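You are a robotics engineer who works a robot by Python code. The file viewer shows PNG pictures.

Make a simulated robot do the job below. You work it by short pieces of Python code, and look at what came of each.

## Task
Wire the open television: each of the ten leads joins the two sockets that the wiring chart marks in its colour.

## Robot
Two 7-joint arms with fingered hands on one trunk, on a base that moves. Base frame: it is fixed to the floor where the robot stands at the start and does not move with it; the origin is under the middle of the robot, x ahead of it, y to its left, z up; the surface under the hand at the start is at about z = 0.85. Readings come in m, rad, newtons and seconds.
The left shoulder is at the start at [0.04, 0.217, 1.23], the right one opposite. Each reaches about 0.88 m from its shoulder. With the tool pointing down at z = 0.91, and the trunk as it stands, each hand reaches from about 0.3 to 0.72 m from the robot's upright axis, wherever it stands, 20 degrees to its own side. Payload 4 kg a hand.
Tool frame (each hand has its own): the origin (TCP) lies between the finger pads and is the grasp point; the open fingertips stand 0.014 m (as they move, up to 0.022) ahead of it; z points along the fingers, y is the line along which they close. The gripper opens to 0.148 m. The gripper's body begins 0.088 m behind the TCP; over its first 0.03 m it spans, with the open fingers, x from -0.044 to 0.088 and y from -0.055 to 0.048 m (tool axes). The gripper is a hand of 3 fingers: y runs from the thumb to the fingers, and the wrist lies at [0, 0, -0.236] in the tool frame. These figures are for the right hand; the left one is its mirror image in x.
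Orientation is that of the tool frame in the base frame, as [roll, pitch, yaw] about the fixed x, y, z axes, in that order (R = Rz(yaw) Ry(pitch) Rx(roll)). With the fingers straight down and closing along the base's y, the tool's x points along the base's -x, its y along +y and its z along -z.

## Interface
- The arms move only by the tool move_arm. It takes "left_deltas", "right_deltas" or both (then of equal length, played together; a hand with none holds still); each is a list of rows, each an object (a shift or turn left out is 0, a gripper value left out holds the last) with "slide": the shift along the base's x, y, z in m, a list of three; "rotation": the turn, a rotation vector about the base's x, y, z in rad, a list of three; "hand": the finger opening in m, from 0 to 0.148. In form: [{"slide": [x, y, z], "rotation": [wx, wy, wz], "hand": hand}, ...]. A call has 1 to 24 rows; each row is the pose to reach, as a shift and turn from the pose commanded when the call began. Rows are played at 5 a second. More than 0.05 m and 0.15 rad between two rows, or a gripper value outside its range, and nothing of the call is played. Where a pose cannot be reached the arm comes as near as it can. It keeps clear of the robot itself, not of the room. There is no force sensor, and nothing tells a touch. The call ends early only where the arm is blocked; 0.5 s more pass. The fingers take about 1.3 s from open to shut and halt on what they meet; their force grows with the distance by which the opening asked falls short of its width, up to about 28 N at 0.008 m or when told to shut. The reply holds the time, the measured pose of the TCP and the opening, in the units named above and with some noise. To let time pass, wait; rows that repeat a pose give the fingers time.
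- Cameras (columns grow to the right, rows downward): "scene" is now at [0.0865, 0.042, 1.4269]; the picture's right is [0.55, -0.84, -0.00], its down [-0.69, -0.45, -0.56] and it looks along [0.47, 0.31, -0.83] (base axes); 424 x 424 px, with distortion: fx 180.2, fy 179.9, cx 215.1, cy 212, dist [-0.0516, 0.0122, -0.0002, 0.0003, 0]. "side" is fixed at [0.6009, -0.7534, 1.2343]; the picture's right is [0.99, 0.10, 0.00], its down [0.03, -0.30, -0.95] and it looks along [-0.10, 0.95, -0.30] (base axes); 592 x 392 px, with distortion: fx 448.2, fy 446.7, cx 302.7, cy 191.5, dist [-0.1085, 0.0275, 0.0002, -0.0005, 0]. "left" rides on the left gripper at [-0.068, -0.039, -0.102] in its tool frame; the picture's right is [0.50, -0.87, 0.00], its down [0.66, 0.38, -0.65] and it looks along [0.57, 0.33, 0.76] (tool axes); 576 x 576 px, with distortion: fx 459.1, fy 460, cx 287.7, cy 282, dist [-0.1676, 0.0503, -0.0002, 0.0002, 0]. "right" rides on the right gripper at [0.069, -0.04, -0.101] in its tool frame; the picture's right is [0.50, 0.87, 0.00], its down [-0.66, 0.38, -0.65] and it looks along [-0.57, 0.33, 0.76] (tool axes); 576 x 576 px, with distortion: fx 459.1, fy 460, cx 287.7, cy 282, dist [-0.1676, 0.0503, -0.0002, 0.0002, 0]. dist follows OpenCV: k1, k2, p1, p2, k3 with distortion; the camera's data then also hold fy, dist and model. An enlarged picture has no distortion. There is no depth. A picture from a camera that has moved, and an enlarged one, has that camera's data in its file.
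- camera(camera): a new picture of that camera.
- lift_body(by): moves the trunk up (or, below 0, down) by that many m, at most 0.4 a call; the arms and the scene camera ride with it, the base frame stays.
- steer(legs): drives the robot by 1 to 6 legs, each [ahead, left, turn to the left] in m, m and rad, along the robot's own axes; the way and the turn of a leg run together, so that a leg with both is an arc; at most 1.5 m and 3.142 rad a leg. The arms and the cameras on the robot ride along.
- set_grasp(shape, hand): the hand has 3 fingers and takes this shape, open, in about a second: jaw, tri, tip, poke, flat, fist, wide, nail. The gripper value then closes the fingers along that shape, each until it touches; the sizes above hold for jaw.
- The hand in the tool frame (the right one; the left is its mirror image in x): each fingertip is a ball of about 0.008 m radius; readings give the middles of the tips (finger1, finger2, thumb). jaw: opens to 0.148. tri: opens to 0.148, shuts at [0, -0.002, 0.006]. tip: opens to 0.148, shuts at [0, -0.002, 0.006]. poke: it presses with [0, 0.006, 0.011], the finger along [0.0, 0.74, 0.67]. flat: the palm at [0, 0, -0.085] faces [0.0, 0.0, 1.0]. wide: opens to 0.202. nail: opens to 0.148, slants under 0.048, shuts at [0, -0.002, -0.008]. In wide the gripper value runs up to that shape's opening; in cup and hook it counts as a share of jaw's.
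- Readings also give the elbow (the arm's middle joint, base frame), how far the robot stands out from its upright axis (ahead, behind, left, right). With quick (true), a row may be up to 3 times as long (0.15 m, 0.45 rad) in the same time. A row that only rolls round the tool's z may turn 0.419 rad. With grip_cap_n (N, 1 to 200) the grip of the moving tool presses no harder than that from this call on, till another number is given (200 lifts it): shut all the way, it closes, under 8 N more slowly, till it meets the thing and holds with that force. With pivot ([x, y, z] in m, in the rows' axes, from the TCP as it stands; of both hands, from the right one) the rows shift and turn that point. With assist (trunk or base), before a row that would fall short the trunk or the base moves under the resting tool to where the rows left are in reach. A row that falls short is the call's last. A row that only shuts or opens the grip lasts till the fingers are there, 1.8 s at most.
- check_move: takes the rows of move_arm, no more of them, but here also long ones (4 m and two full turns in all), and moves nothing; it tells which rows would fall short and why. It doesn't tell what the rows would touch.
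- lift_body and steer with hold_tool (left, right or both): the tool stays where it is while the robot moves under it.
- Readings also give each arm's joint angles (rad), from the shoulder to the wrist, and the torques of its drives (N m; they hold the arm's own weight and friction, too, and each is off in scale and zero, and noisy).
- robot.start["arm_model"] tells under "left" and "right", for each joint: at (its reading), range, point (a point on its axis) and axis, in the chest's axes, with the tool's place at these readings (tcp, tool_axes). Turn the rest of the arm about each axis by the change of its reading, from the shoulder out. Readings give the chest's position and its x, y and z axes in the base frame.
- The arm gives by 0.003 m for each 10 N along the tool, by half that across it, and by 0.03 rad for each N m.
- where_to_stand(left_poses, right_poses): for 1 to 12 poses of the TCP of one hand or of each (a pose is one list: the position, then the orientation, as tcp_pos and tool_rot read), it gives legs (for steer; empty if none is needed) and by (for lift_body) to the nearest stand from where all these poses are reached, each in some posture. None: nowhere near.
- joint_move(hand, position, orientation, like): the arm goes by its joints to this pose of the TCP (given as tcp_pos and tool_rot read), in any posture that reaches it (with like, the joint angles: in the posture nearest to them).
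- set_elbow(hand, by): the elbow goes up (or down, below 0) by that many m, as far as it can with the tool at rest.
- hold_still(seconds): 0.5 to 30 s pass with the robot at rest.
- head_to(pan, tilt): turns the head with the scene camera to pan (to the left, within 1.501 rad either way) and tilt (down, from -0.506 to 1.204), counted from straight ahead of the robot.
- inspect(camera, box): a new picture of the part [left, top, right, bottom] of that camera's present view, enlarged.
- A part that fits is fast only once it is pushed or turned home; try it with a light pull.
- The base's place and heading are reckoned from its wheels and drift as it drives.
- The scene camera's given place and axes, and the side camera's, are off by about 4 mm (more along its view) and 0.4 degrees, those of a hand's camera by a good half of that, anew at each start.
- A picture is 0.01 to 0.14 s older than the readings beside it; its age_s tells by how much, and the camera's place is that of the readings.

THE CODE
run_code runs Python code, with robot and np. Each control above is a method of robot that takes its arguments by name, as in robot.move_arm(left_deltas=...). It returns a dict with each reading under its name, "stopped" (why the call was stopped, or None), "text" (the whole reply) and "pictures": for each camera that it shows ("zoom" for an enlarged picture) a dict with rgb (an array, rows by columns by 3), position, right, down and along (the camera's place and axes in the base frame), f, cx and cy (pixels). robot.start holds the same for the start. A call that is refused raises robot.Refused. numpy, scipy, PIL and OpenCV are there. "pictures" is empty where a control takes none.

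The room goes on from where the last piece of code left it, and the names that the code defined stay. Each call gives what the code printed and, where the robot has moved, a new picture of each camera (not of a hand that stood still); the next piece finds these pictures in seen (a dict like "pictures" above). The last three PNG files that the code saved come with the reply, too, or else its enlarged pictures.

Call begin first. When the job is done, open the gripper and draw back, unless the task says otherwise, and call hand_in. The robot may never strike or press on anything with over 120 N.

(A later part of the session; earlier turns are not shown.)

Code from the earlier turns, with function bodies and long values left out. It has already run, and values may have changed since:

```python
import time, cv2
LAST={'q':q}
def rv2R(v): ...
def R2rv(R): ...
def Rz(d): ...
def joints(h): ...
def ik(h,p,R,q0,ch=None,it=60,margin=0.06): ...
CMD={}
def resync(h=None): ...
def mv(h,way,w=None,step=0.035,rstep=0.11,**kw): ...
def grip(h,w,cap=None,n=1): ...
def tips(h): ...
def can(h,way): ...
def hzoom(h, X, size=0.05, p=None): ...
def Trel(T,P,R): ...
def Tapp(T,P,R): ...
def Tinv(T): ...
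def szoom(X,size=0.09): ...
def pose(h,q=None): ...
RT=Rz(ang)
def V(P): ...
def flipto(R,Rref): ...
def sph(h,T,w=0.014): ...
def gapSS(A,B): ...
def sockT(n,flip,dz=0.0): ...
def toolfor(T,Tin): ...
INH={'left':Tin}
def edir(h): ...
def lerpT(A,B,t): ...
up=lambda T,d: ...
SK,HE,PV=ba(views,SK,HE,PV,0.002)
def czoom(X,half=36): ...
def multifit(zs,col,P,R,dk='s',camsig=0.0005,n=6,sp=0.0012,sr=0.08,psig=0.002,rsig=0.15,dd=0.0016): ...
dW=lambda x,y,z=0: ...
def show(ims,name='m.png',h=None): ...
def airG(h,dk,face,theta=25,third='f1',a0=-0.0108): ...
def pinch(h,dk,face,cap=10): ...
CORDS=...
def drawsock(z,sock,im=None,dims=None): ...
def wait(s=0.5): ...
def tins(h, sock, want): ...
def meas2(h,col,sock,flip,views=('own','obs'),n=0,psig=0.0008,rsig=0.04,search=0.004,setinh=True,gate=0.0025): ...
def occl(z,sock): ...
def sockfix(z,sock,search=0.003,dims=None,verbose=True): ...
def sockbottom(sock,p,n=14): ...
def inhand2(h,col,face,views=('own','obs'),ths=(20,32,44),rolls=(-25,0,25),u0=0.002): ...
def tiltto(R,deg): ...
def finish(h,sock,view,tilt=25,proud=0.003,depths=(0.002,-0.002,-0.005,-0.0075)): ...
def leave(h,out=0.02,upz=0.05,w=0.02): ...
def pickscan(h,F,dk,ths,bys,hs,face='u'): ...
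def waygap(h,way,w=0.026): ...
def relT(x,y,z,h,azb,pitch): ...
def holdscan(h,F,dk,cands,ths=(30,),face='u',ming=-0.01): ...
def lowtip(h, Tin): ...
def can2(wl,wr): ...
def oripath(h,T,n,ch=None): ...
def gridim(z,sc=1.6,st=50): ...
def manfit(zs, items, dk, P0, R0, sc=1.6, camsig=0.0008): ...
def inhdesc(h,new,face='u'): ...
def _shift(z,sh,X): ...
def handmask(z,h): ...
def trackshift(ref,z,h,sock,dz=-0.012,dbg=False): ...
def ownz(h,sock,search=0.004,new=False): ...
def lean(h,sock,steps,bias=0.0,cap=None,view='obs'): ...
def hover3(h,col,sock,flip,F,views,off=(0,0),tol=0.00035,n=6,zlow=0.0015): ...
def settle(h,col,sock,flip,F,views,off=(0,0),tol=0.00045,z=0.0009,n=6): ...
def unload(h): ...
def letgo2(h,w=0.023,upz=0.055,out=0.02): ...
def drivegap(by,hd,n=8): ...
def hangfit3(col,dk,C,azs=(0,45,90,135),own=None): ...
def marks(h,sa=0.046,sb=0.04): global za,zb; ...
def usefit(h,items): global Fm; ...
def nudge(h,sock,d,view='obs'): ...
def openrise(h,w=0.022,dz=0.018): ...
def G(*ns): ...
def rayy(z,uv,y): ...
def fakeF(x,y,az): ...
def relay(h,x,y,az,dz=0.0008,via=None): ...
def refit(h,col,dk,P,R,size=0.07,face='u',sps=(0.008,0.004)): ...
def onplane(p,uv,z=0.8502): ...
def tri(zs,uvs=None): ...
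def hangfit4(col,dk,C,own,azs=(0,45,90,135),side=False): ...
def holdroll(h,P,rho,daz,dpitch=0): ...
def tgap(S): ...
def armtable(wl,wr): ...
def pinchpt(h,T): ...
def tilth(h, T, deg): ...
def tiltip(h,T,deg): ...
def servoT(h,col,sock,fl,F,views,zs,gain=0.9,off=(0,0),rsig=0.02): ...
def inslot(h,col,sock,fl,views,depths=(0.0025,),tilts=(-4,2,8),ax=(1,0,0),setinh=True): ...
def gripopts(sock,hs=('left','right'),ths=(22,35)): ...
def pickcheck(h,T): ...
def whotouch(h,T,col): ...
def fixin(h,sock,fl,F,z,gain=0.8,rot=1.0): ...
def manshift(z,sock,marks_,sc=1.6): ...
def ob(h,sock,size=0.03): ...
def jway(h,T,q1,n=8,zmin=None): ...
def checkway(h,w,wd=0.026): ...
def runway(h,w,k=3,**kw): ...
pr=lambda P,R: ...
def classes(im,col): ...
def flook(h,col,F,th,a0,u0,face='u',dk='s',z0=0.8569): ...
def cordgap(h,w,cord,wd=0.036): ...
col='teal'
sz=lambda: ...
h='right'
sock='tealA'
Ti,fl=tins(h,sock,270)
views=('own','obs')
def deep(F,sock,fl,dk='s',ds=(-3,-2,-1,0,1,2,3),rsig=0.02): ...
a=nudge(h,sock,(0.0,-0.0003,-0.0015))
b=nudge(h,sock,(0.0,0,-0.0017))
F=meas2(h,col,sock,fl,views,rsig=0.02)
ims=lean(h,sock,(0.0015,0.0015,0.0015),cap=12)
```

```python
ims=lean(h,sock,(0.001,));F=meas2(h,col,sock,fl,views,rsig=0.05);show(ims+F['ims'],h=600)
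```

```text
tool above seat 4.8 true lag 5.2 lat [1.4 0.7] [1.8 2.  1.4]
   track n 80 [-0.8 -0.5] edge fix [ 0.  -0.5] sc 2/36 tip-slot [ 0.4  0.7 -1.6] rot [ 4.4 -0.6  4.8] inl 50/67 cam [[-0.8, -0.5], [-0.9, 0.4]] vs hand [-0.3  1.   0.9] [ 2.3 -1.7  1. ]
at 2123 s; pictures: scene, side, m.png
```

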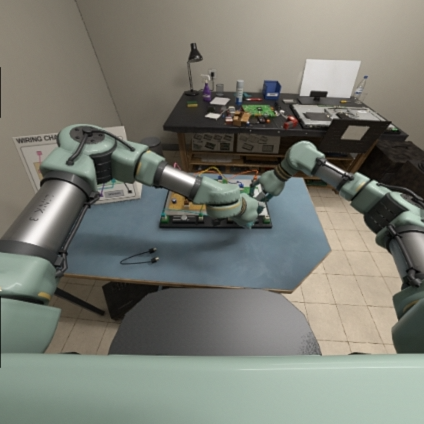

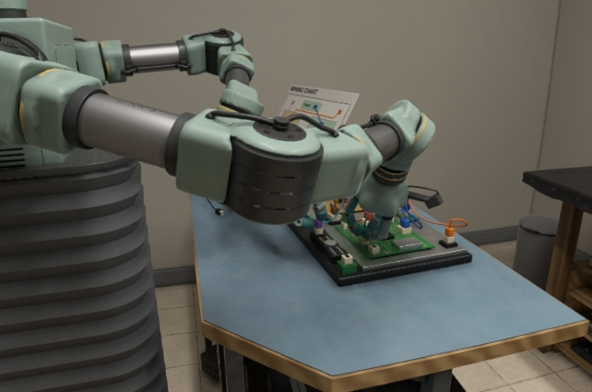

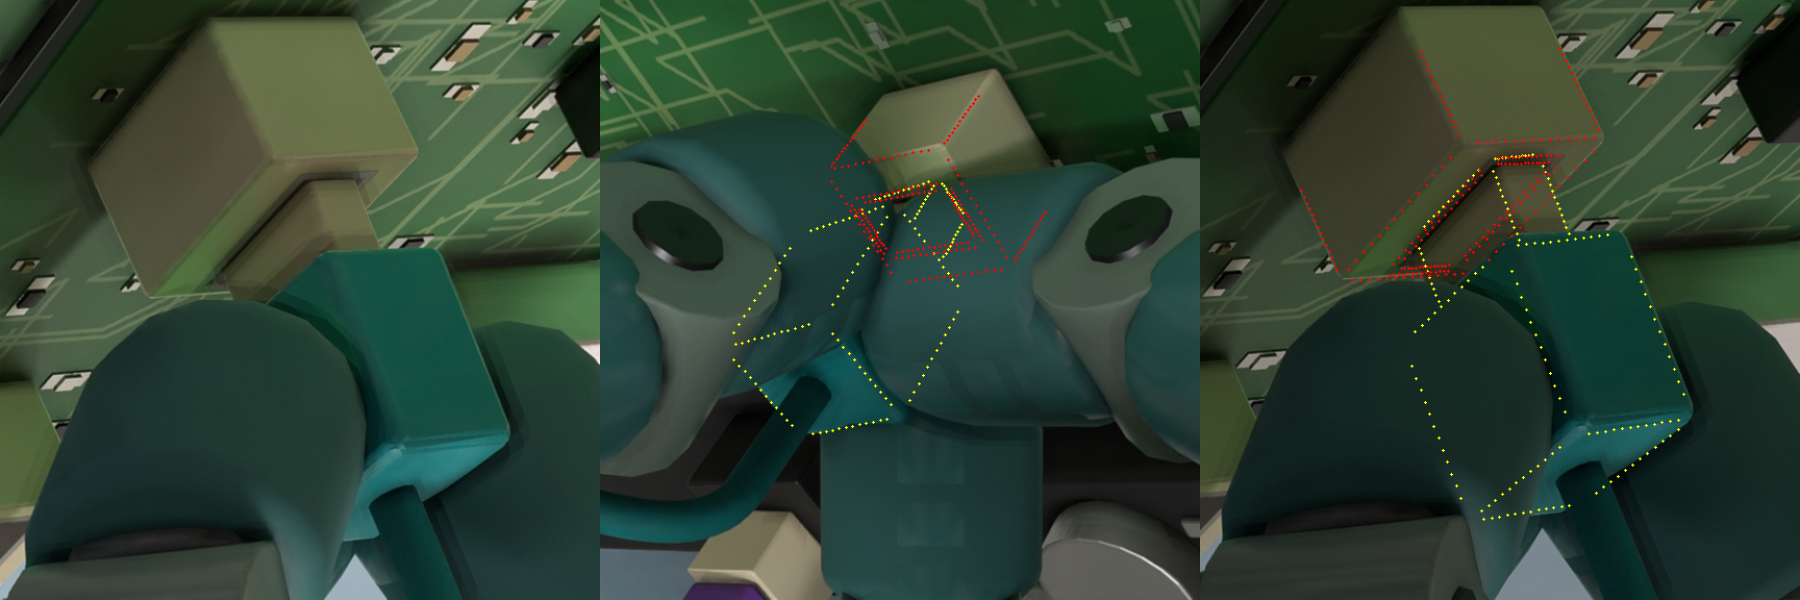

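```python
a=nudge(h,sock,(0.0,0.0003,0.003))
Rr=Rz(-3);tip=F['tip'];mv(h,[(tip+Rr@(CMD[h][0]-tip)+dW(0,0.001),Rr@CMD[h][1])],verbose=False,blend=0);wait(0.5)
b=nudge(h,sock,(0,0,0));F=meas2(h,col,sock,fl,views,rsig=0.06);show([a,b]+F['ims'],h=480)
```

```text
tool above seat 5.5 true lag 2.5 lat [1.2 0.5]
tool above seat 5.8 true lag 2.8 lat [1.4 0. ]
   track n 82 [-1. -1.] edge fix [0.3 0. ] sc 3/36 tip-slot [ 0.1  1.3 -1.5] rot [3.3 0.8 5.9] inl 49/58 cam [[-1.0, -1.0], [-1.0, 0.5]] vs hand [ 0.1 -0.1 -0.3] [-1.1  1.1  4.1]
at 2126 s; pictures: scene, right, side, m.png
```

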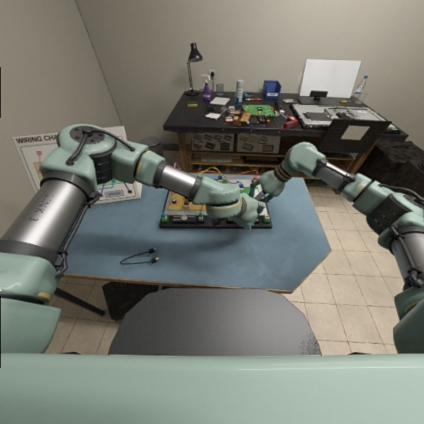

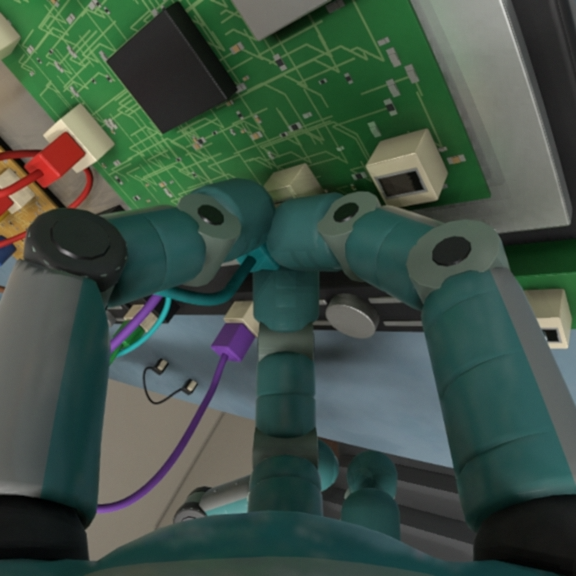

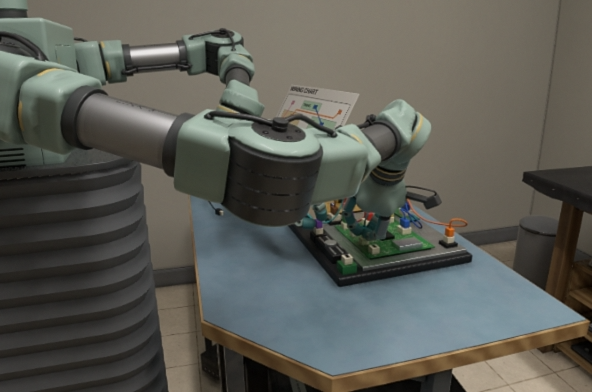

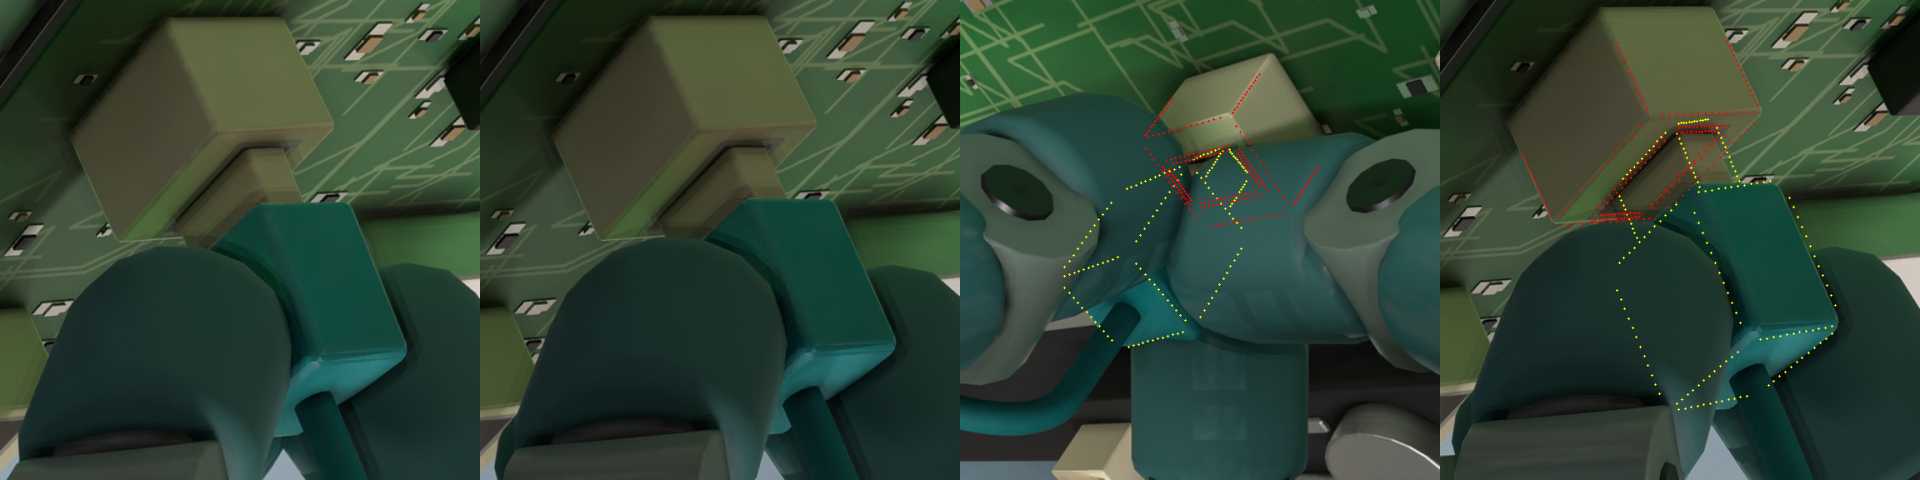

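```python
a=nudge(h,sock,(0.0011,0.0,0.0005));ims=lean(h,sock,(0.0015,0.0015,0.001),cap=14);show([a]+ims,h=480)
```

```text
tool above seat 5.8 true lag 2.3 lat [-0.6 -0.7]
tool above seat 5.5 true lag 3.5 lat [-0.7 -0.6] [1.8 2.  1.4]
tool above seat 5.3 true lag 4.8 lat [ 0.5 -1.4] [1.8 2.  1.4]
tool above seat 5.0 true lag 5.5 lat [ 0.4 -1.6] [1.8 2.  1.4]
at 2132 s; pictures: scene, side, m.png
```

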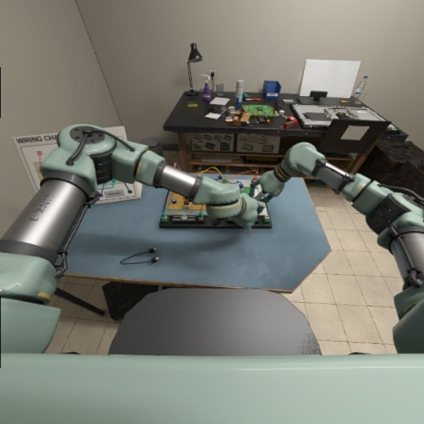

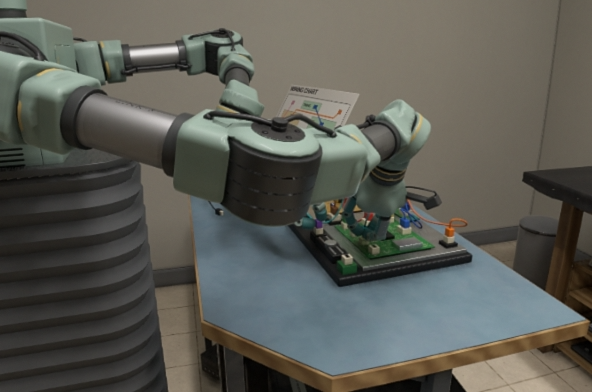

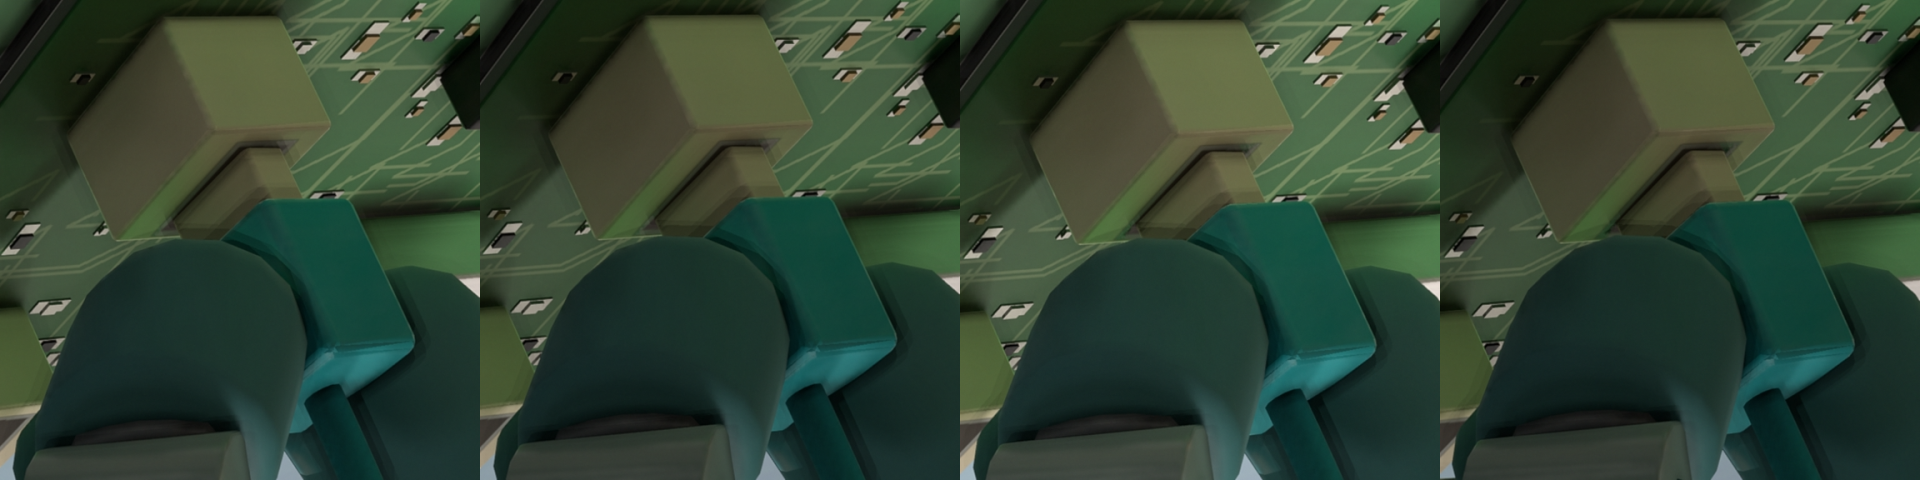

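```python
unload(h);print(((pose(h)[0]-CMD[h][0])*1000).round(1));grip(h,0.0225,cap=5);wait(1.2)
X=SK[sock];show([hzoom('left',X+[0,0,0.008],0.04)['rgb'],hzoom('right',X+[0,0,0.008],0.045)['rgb'],szoom(X+[0,0,0.008],0.025)['rgb'][:,100:492]],h=600);print(tips(h)*1000)
```

```text
[-1.4 -0.5  0.5]
[[ 14.8   9.5   4.7]
 [-16.    9.1   6. ]
 [  0.2 -18.9   5.4]]
at 2136 s; pictures: scene, right, side, m.png
```

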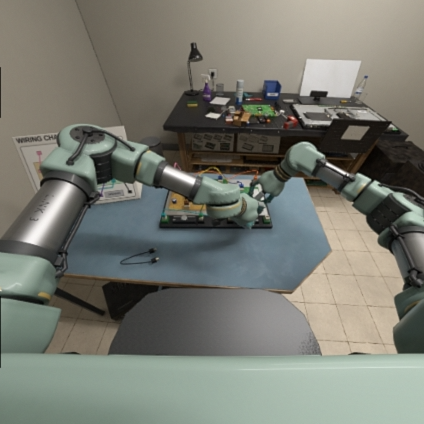

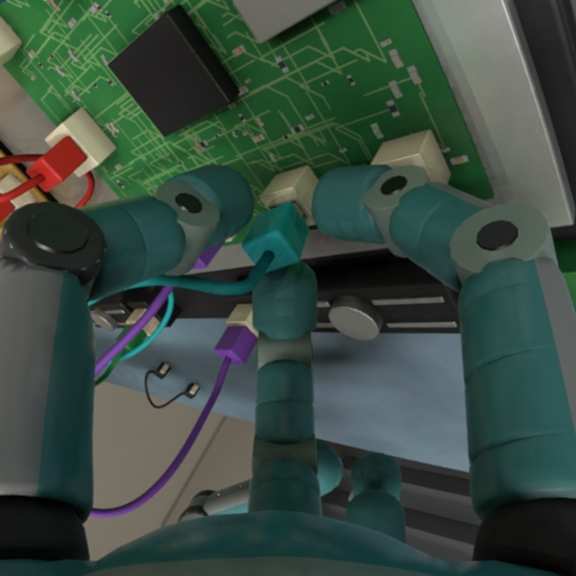

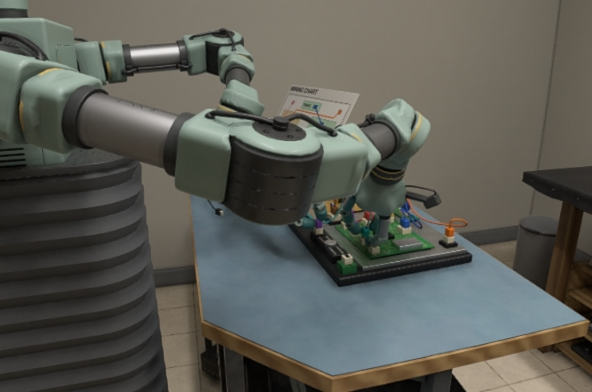

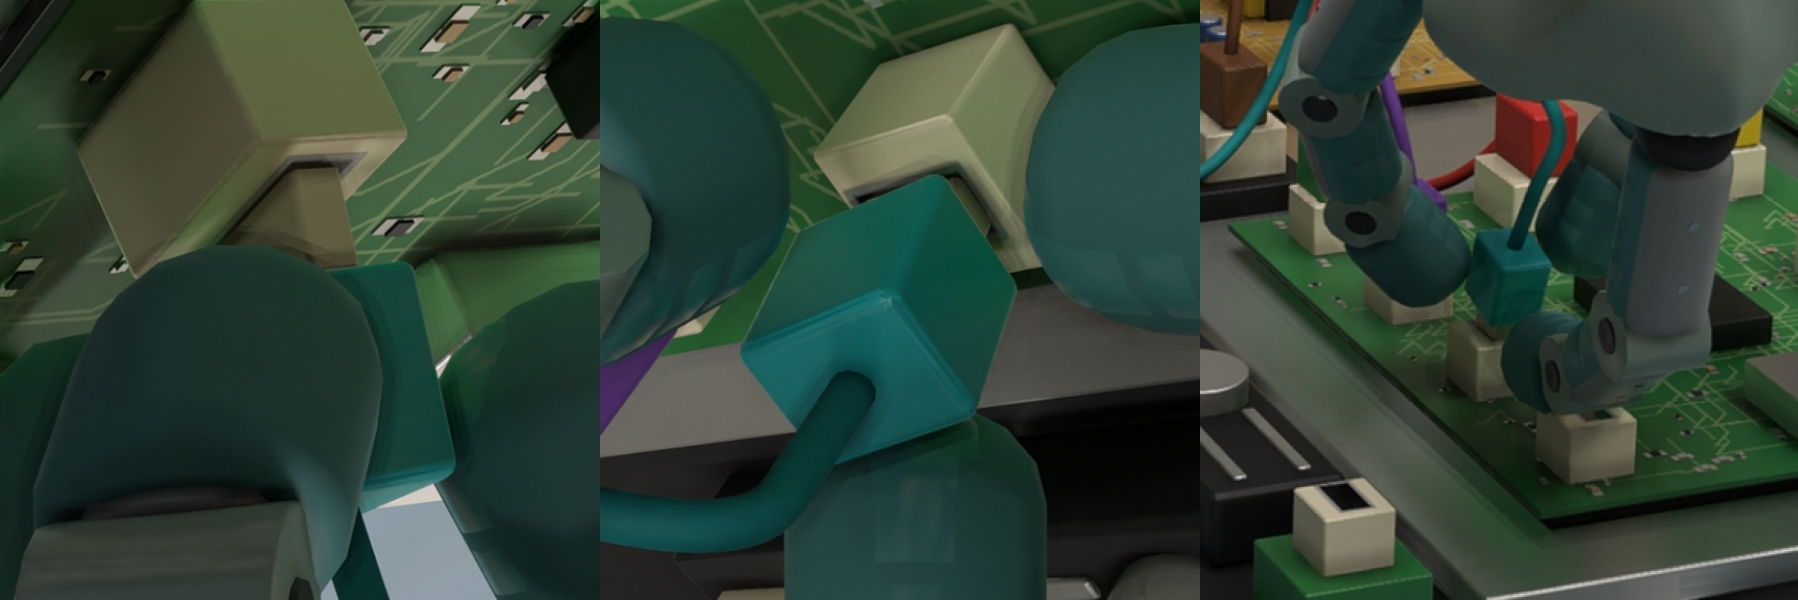

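```python
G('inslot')
zs=[sockfix(hzoom(v,X+[0,0,0.01],0.05),sock,0.004) for v in('right','left')]+[sockfix(szoom(X+[0,0,0.008],0.03),sock,0.004)];print([(z['sh']*1000).round(1) for z in zs])
Ps,Rs=sockT(sock,fl);c=[]
for tx,ty in((10,5),(15,10),(20,5),(10,12),(5,5)):
    R=rv2R(dW(np.radians(tx),np.radians(ty)))@Rs;tip=X+[0,0,-0.001];c.append(multifit(zs,'teal',tip-0.008*R[:,0],R,'s',n=3,psig=0.003,rsig=0.15,camsig=0.0004))
for f in c:print(f['inl'],f['n'],((V(f['P']+0.008*f['R'][:,0])-V(X))*1000).round(1),np.degrees(RT.T@R2rv(f['R']@Rs.T)).round(1))
G3=max(c,key=lambda f:f['inl']);show([drawsock(z,sock,im) for z,im in zip(zs,G3['ims'])],h=600)
z=zs[0];dl=z['sh'][0]*np.array(z['right'])+z['sh'][1]*np.array(z['down']);print(lowtip(h,Trel(z['tool'],G3['P']+G3['off'][0]+dl,G3['R'])))
```

```text
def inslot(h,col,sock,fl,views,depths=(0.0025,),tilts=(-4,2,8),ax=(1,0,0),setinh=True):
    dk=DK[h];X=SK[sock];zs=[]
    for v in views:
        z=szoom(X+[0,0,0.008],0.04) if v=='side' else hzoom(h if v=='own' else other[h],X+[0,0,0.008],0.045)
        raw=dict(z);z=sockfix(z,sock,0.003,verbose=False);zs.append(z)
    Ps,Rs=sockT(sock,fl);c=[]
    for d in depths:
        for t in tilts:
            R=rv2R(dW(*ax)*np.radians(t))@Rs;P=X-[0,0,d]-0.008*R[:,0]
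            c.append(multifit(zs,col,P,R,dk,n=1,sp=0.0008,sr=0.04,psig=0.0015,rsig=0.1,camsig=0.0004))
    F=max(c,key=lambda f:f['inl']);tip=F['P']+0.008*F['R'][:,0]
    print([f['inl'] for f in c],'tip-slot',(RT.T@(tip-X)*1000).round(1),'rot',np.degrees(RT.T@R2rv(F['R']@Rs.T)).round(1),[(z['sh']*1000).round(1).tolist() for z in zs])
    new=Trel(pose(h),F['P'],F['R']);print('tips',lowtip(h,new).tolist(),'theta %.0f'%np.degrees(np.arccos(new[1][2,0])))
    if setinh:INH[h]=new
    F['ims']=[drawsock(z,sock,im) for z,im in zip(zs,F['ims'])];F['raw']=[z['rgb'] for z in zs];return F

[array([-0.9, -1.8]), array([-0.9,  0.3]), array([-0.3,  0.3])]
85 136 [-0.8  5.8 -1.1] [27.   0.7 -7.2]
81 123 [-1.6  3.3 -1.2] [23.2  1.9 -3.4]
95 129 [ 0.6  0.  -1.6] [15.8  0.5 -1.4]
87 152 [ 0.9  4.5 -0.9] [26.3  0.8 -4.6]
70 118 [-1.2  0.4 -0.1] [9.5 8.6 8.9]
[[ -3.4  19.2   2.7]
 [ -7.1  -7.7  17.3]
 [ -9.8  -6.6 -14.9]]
at 2136 s; pictures: m.png
```

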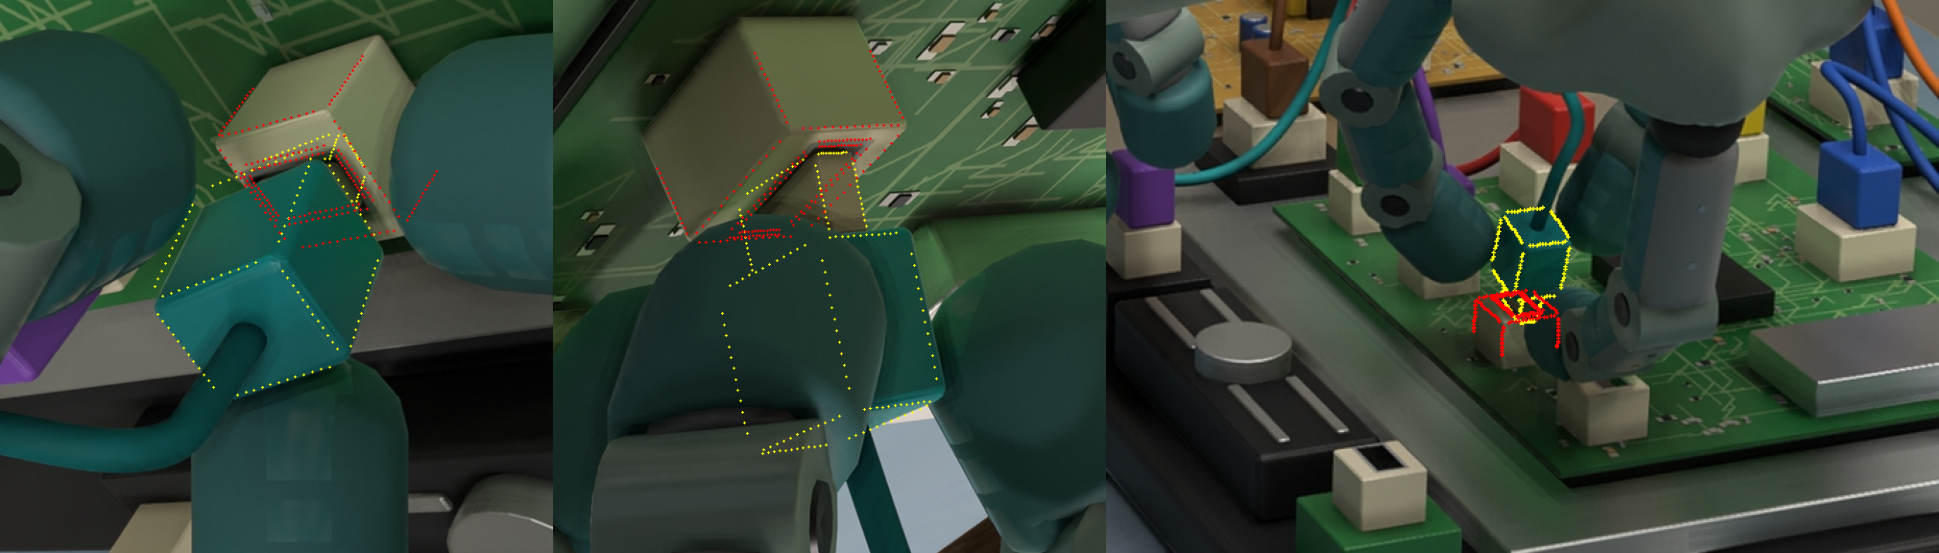

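```python
Pp=G3['P']+G3['off'][0]+dl;Rp=G3['R']
if Rp[:,1]@dW(0,-1)<0:Rp=Rp@np.diag([1,-1,-1.])
P0,R0=pose(h);tp=tips(h)
BA=SK['blackA'];dl_=dl
def boxd(S,c,half=0.0073):
    p=(S[0]-dl_-c)@RT;q=np.c_[np.maximum(abs(p[:,0])-half,0),np.maximum(abs(p[:,1])-half,0),np.maximum(p[:,2],0)];return (np.linalg.norm(q,axis=1)-S[1]).min()
print('now: blackA gap %.4f own socket %.4f'%(boxd(sph(h,(P0,R0),0.0225),BA),boxd(sph(h,(P0,R0),0.0225),X)))
for dth in(0,6,10,14):
    Rr=rv2R(dW(-np.radians(dth),0));R1=Rr@R0
    mid=(tp[1]+tp[2])/2;midc=mid*[0.8,0.8,1]
    tgt=Pp+Rp@np.array([-0.011,0.0,0]);P1=tgt-R1@midc
    print(dth,'tilt %.0f'%np.degrees(np.arccos(-R1[2,2])),'move',(RT.T@(P1-P0)*1000).round(1),'blackA %.4f own %.4f'%(boxd(sph(h,(P1,R1),0.0225),BA),boxd(sph(h,(P1,R1),0.0225),X)),lowtip(h,Trel((P1,R1),Pp,Rp)).tolist())
```

```text
now: blackA gap 0.0005 own socket 0.0081
0 tilt 29 move [ 0.7 -7.   1.6] blackA -0.0006 own 0.0115 [[-6.3, 24.6, 1.5], [-10.1, -2.4, 16.0], [-12.7, -1.3, -16.2]]
6 tilt 23 move [ 0.7 -6.8  2.6] blackA 0.0012 own 0.0113 [[-8.9, 24.9, 1.5], [-9.8, -2.3, 16.0], [-12.6, -1.4, -16.2]]
10 tilt 19 move [ 0.7 -6.6  3.2] blackA 0.0026 own 0.0112 [[-10.6, 25.0, 1.5], [-9.7, -2.2, 16.0], [-12.5, -1.5, -16.2]]
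14 tilt 15 move [ 0.7 -6.4  3.8] blackA 0.0042 own 0.0110 [[-12.4, 25.0, 1.5], [-9.5, -2.1, 16.0], [-12.5, -1.6, -16.2]]
at 2136 s; pictures: none, as the robot has not moved
```

```python
Rr=rv2R(dW(-np.radians(8),0));R1=Rr@R0;P1=Pp+Rp@np.array([-0.011,0.0,0])-R1@midc;print(can(h,[(P1,R1)]),ik(h,P1,R1,joints(h)))
resync(h);Tm=lerpT((P0,R0),(P1,R1),0.6);mv(h,[(Tm[0]+dW(0,0.001,0.0005),Tm[1])],step=0.003,rstep=0.04,verbose=False,blend=0);wait(0.5)
def look3v(X,dz=0.01):return [hzoom('left',X+[0,0,dz],0.045)['rgb'],hzoom('right',X+[0,0,dz],0.05)['rgb'],szoom(X+[0,0,dz],0.025)['rgb'][:,100:492]]
show(look3v(X),h=600);print(lowtip(h,Trel(pose(h),Pp,Rp)))
```

```text
(True, 'every row is in reach') (array([ 1.331 ,  0.5845, -1.359 ,  1.3296,  2.0442, -1.5617, -2.4543]), True)
[[ -6.3  23.5   1.8]
 [ -9.3  -5.3  16.6]
 [-12.   -4.4 -15.7]]
at 2137 s; pictures: scene, right, side, m.png
```

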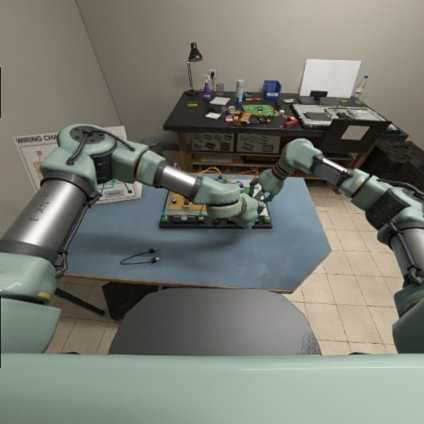

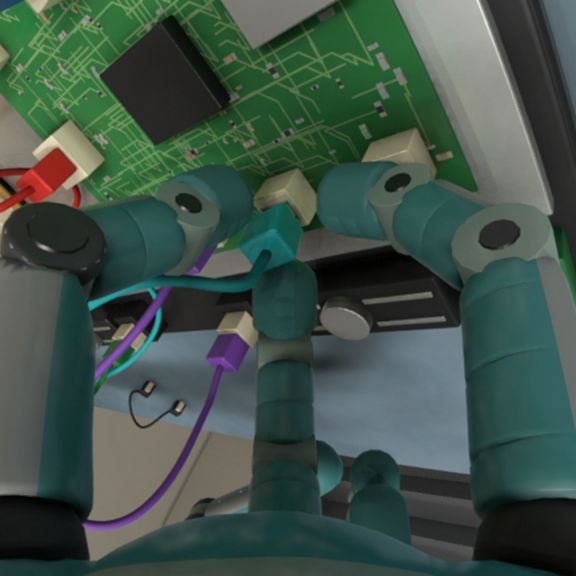

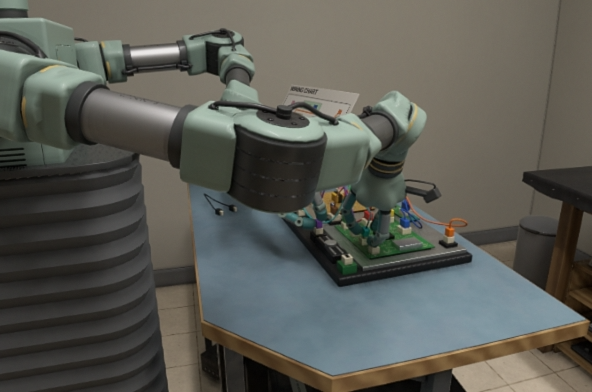

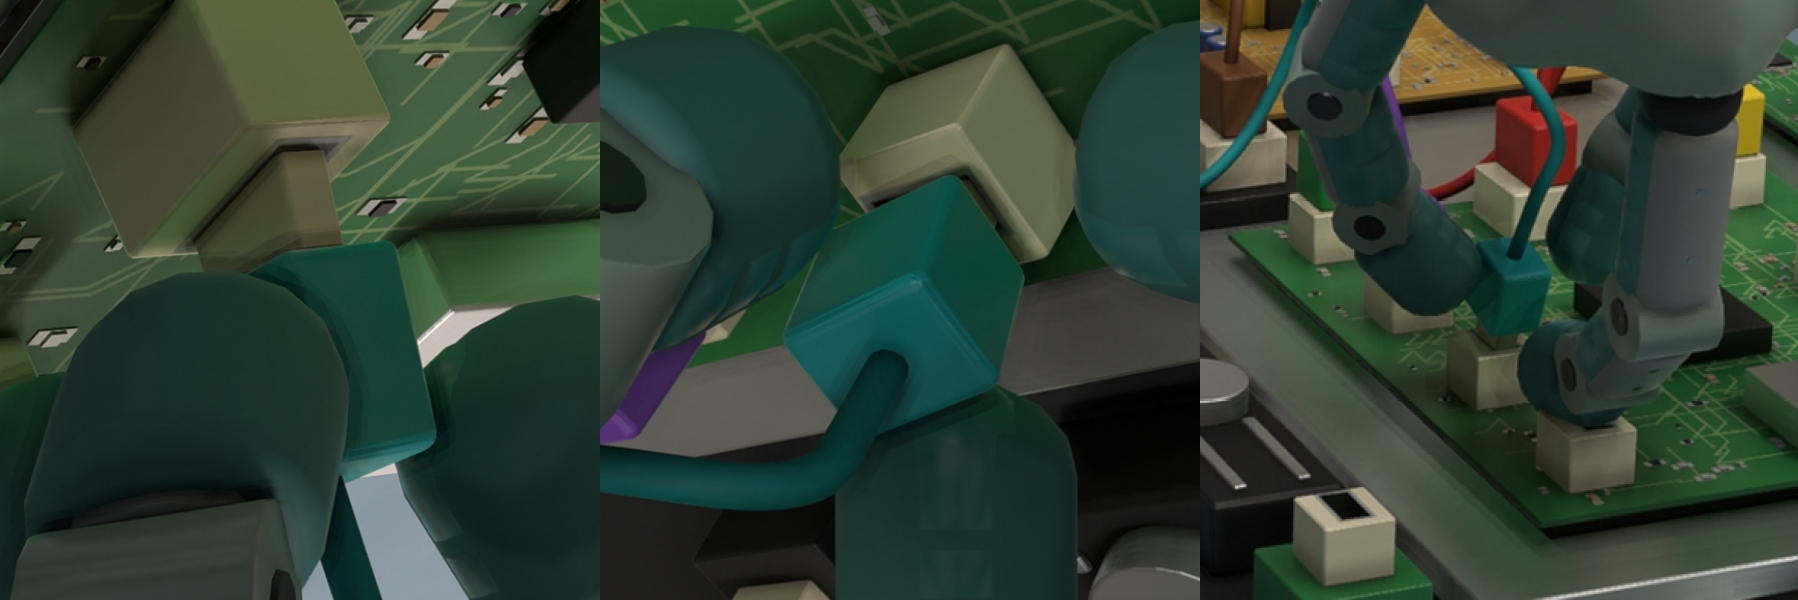

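```python
P,R=pose(h);mv(h,[(CMD[h][0]+(P1-P),R1@R.T@CMD[h][1])],step=0.003,rstep=0.04,verbose=False,blend=0);wait(0.5)
def slotfit(Fp,views=('right','left','side')):
    zs=[sockfix(szoom(X+[0,0,0.008],0.03) if v=='side' else hzoom(v,X+[0,0,0.01],0.05),sock,0.004) for v in views]
    G_=multifit(zs,col,Fp['P'],Fp['R'],'s',n=2,psig=0.002,rsig=0.1,camsig=0.0004,sp=0.0008,sr=0.05);z=zs[0];dl=z['sh'][0]*np.array(z['right'])+z['sh'][1]*np.array(z['down'])
    G_['new']=Trel(z['tool'],G_['P']+G_['off'][0]+dl,G_['R'])
    print(G_['inl'],G_['n'],'tip',((V(G_['P']+0.008*G_['R'][:,0])-V(X))*1000).round(1),'rot',np.degrees(RT.T@R2rv(G_['R']@sockT(sock,fl)[1].T)).round(1),'tips',lowtip(h,G_['new']).tolist(),[(z['sh']*1000).round(1).tolist() for z in zs])
    G_['ims']=[drawsock(z,sock,im) for z,im in zip(zs,G_['ims'])];G_['raw']=[z['rgb'] for z in zs];return G_
G4=slotfit(G3);show(G4['ims'][:2]+[G4['raw'][2][:,100:492]],h=600)
```

```text
99 154 tip [ 0.7  0.7 -1.5] rot [17.7  0.2  0.7] tips [[-5.7, 24.3, 3.7], [-5.8, -5.2, 17.4], [-8.8, -3.5, -14.7]] [[0.6, -1.9], [-0.9, 0.4], [-0.3, 0.0]]
at 2138 s; pictures: scene, right, side, m.png
```

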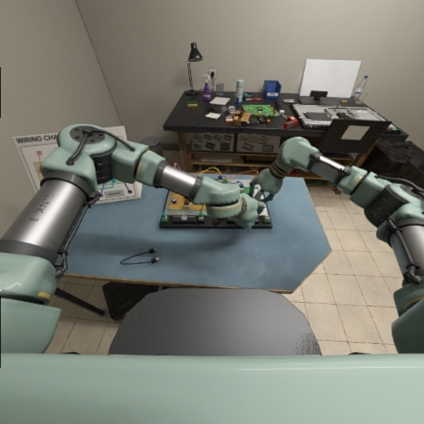

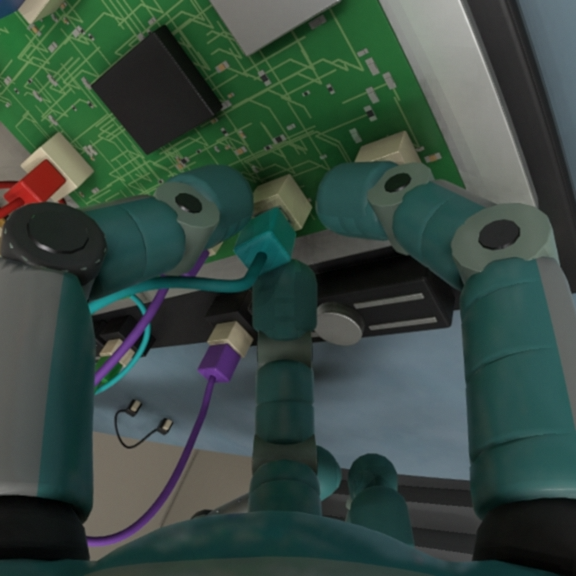

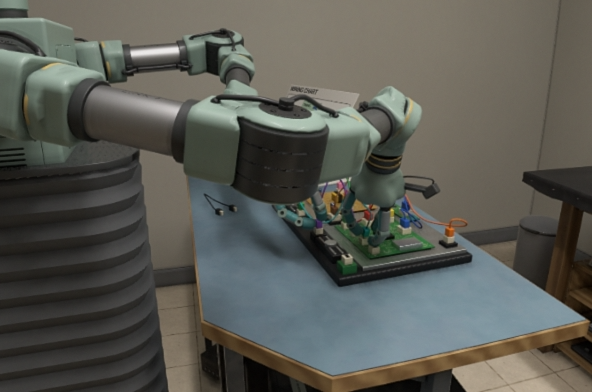

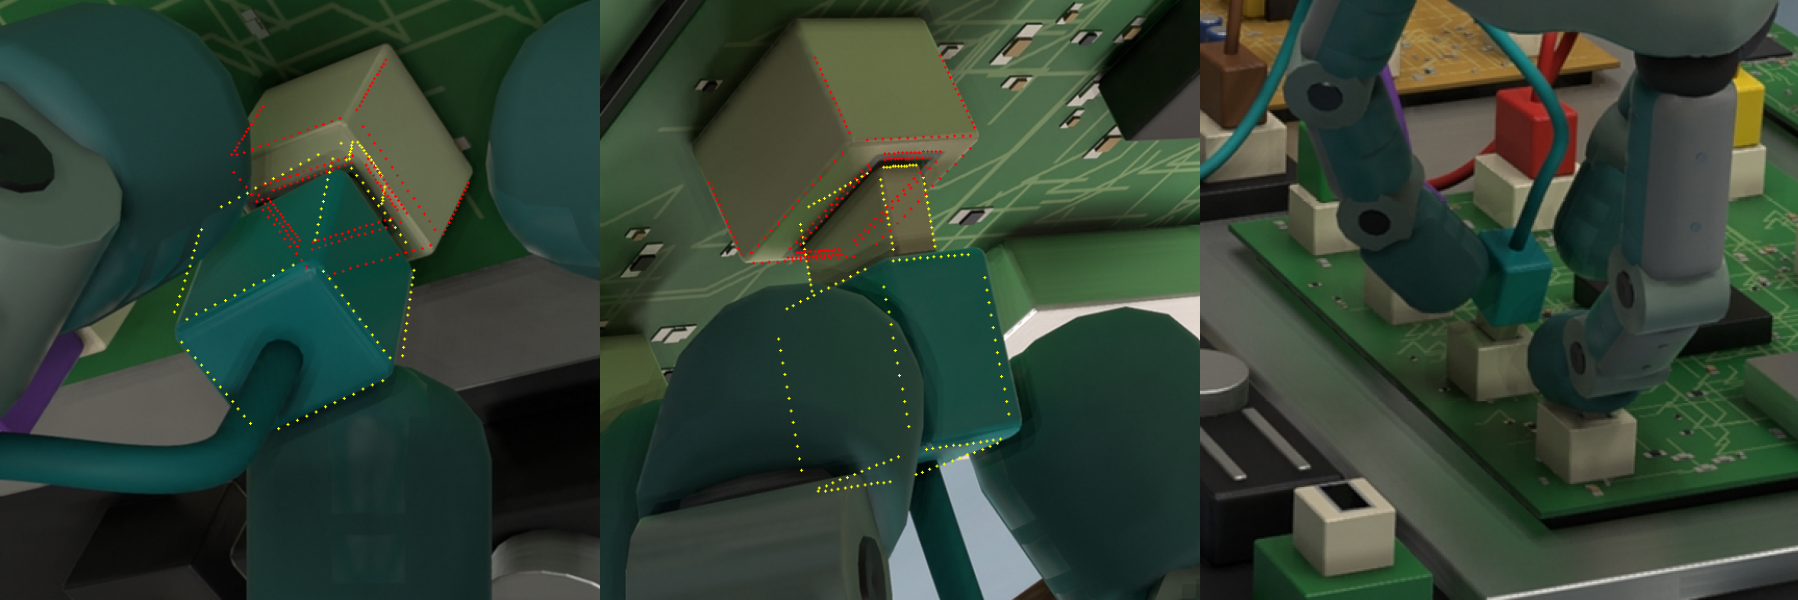

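```python
d=Rp@np.array([-0.0015,0.0015,-0.0008]);mv(h,[(CMD[h][0]+d,CMD[h][1])],step=0.003,verbose=False,blend=0);wait(0.5)
a=look3v(X);pinch(h,'s','u',10);b=look3v(X);show([np.hstack([cv2.resize(i,(450,450)) for i in a])],h=450);G5=slotfit(G4);show(G5['raw'][:2]+G5['ims'][:2]+[G5['raw'][2][:,100:492]],h=400)
```

```text
[  5.    4.2   3.  -10.9   9.1   5.9  -0.4 -12.4   6.4] 0.0089
65 92 tip [-0.9  0.4 -0.6] rot [21.3  4.2  6.4] tips [[-14.1, 12.8, 3.9], [-9.3, 0.0, 13.8], [-12.6, 1.6, -9.8]] [[-0.2, -2.5], [-0.9, 0.3], [-3.9, 3.6]]
at 2143 s; pictures: scene, right, side, m.png
```

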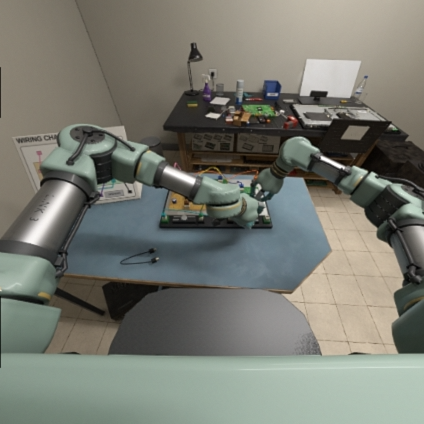

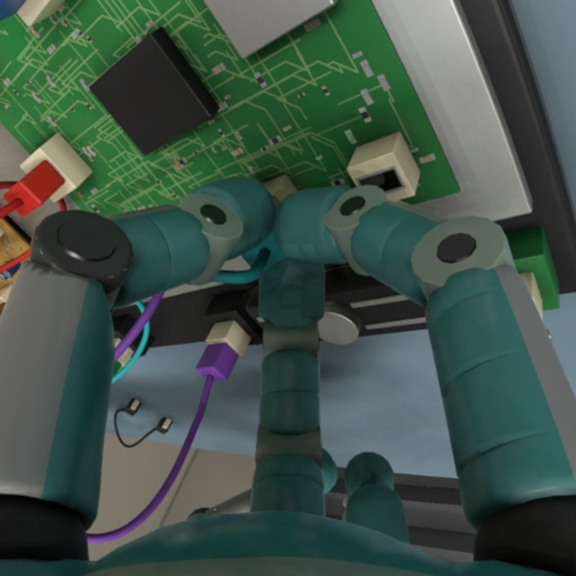

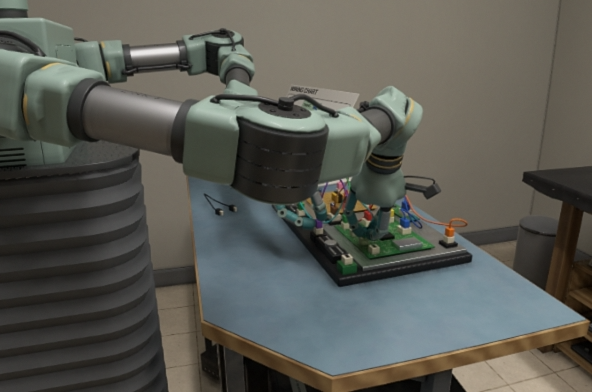

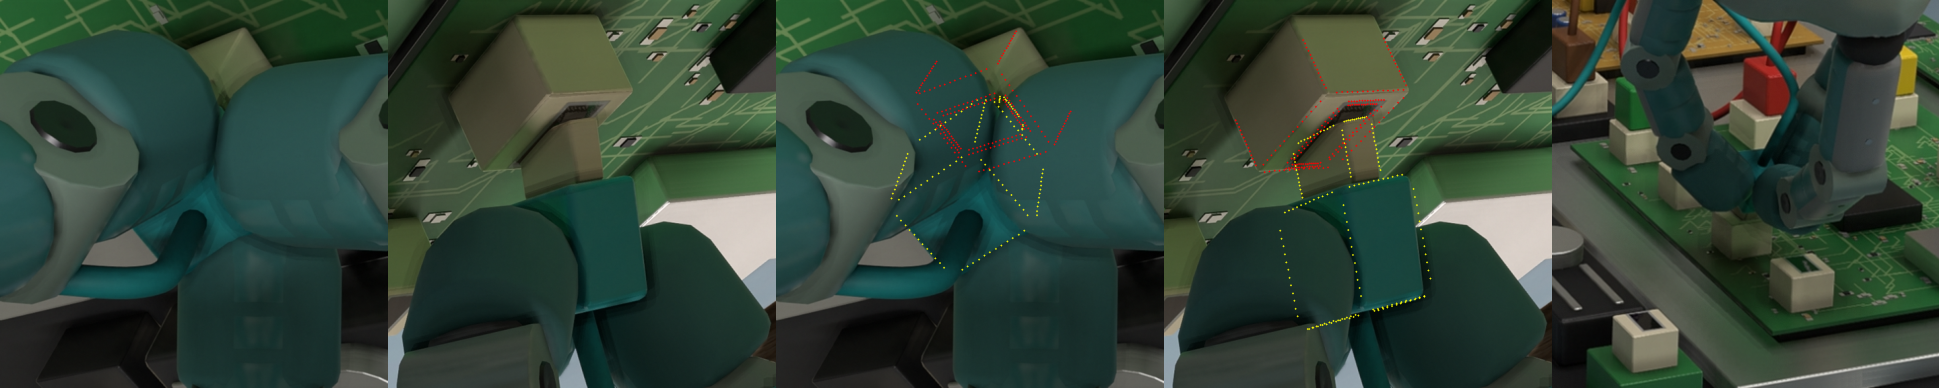

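```python
INH[h]=G5['new'];print(np.degrees(np.arccos(INH[h][1][2,0])),INH[h][1][:,1]@edir(h))
# cleaner guess: symmetric grip
Gn=Tinv(airG(h,'s','u',2));print(lowtip(h,Gn));print(np.degrees(R2rv(Gn[1].T@flipto(INH[h][1],Gn[1]))))
INH[h]=Gn;Ti,fl=tins(h,sock,270)
if Ti[1][:,0]@CMD[h][1][:,0]<0:fl=1-fl;Ti=toolfor(sockT(sock,fl),INH[h])
print(fl,RT.T@Ti[1][:,2],np.degrees(R2rv(Ti[1]@CMD[h][1].T)))
w=[up(CMD[h],0.012),up(Ti,0.02),Ti];checkway(h,w,0.012);print(can(h,w)[0],{k:round(float(gapSS(sph(h,Ti,0.012),v)),3) for k,v in CORDS.items()})
```

```text
9.187607534173802 0.9908362193637598
[[-13.3  15.6   1.1]
 [-10.8   4.2  13.3]
 [-10.3   2.5 -10.5]]
[-7.8884 -9.0321 -2.6965]
right tealA flip 0 z [-0.    0.03 -1.  ] cords {} plugs 0.027
0 [-0.      0.0349 -0.9994] [-18.024   -4.537    3.0611]
table 0.142 tv 0.002 cords 0.031 chart 0.462 other 0.022 margin 0.57 j6 1.59 ok 1 [ 1.45  0.41 -1.54  1.23  2.06 -1.81 -2.27]
True {'yellow': 0.087, 'blue': 0.056, 'pink': 0.281, 'orange': 0.097, 'red': 0.065, 'brown': 0.117, 'green': 0.069, 'purple': 0.031, 'teal': 0.277}
at 2143 s; pictures: scene, side
```

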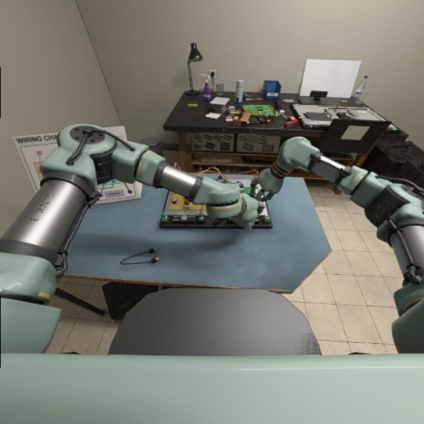

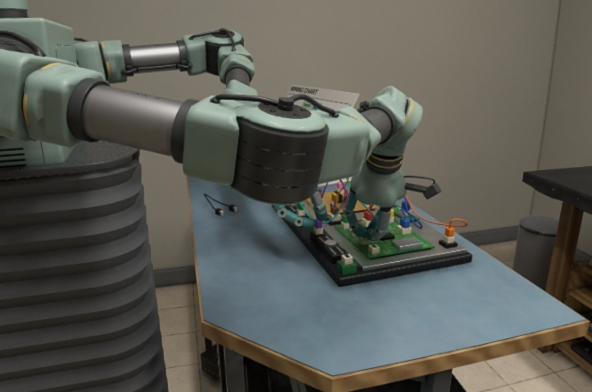

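```python
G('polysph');resync(h);mv(h,[up(CMD[h],0.012),up(Ti,0.018)],step=0.006,rstep=0.05,verbose=False);wait(0.7)
Pq,Rq=Tapp(pose(h),*INH[h])
zs=[sockfix(szoom(X+[0,0,0.012],0.03) if v=='side' else hzoom(v,X+[0,0,0.012],0.055),sock,0.004) for v in('right','left','side')];print([(z['sh']*1000).round(1) for z in zs])
c=[multifit(zs,col,Pq+dW(*d),Rq,'s',n=4,psig=0.003,rsig=0.12,camsig=0.0004) for d in((0,0,0),(-0.002,0.001,-0.002),(0,0,0.002))]
for f in c:print(f['inl'],f['n'],((V(f['P']+0.008*f['R'][:,0])-V(X))*1000).round(1),np.degrees(RT.T@R2rv(f['R']@sockT(sock,fl)[1].T)).round(1),(f['off']*1000).round(1).tolist())
G6=max(c,key=lambda f:f['inl']);show([drawsock(z,sock,im) for z,im in zip(zs,G6['ims'])],h=600)
```

```text
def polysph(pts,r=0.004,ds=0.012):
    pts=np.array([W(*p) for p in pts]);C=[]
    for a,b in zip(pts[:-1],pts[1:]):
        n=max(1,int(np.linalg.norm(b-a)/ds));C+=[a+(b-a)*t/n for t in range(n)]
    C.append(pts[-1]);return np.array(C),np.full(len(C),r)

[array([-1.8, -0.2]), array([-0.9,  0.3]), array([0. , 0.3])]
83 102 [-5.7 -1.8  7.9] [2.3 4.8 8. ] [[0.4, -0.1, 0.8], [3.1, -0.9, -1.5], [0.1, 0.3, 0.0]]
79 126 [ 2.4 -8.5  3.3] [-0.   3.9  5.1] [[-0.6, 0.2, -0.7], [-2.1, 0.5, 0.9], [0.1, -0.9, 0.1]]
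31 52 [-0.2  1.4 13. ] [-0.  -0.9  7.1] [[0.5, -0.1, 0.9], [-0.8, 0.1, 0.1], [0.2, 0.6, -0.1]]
at 2146 s; pictures: scene, right, side, m.png
```

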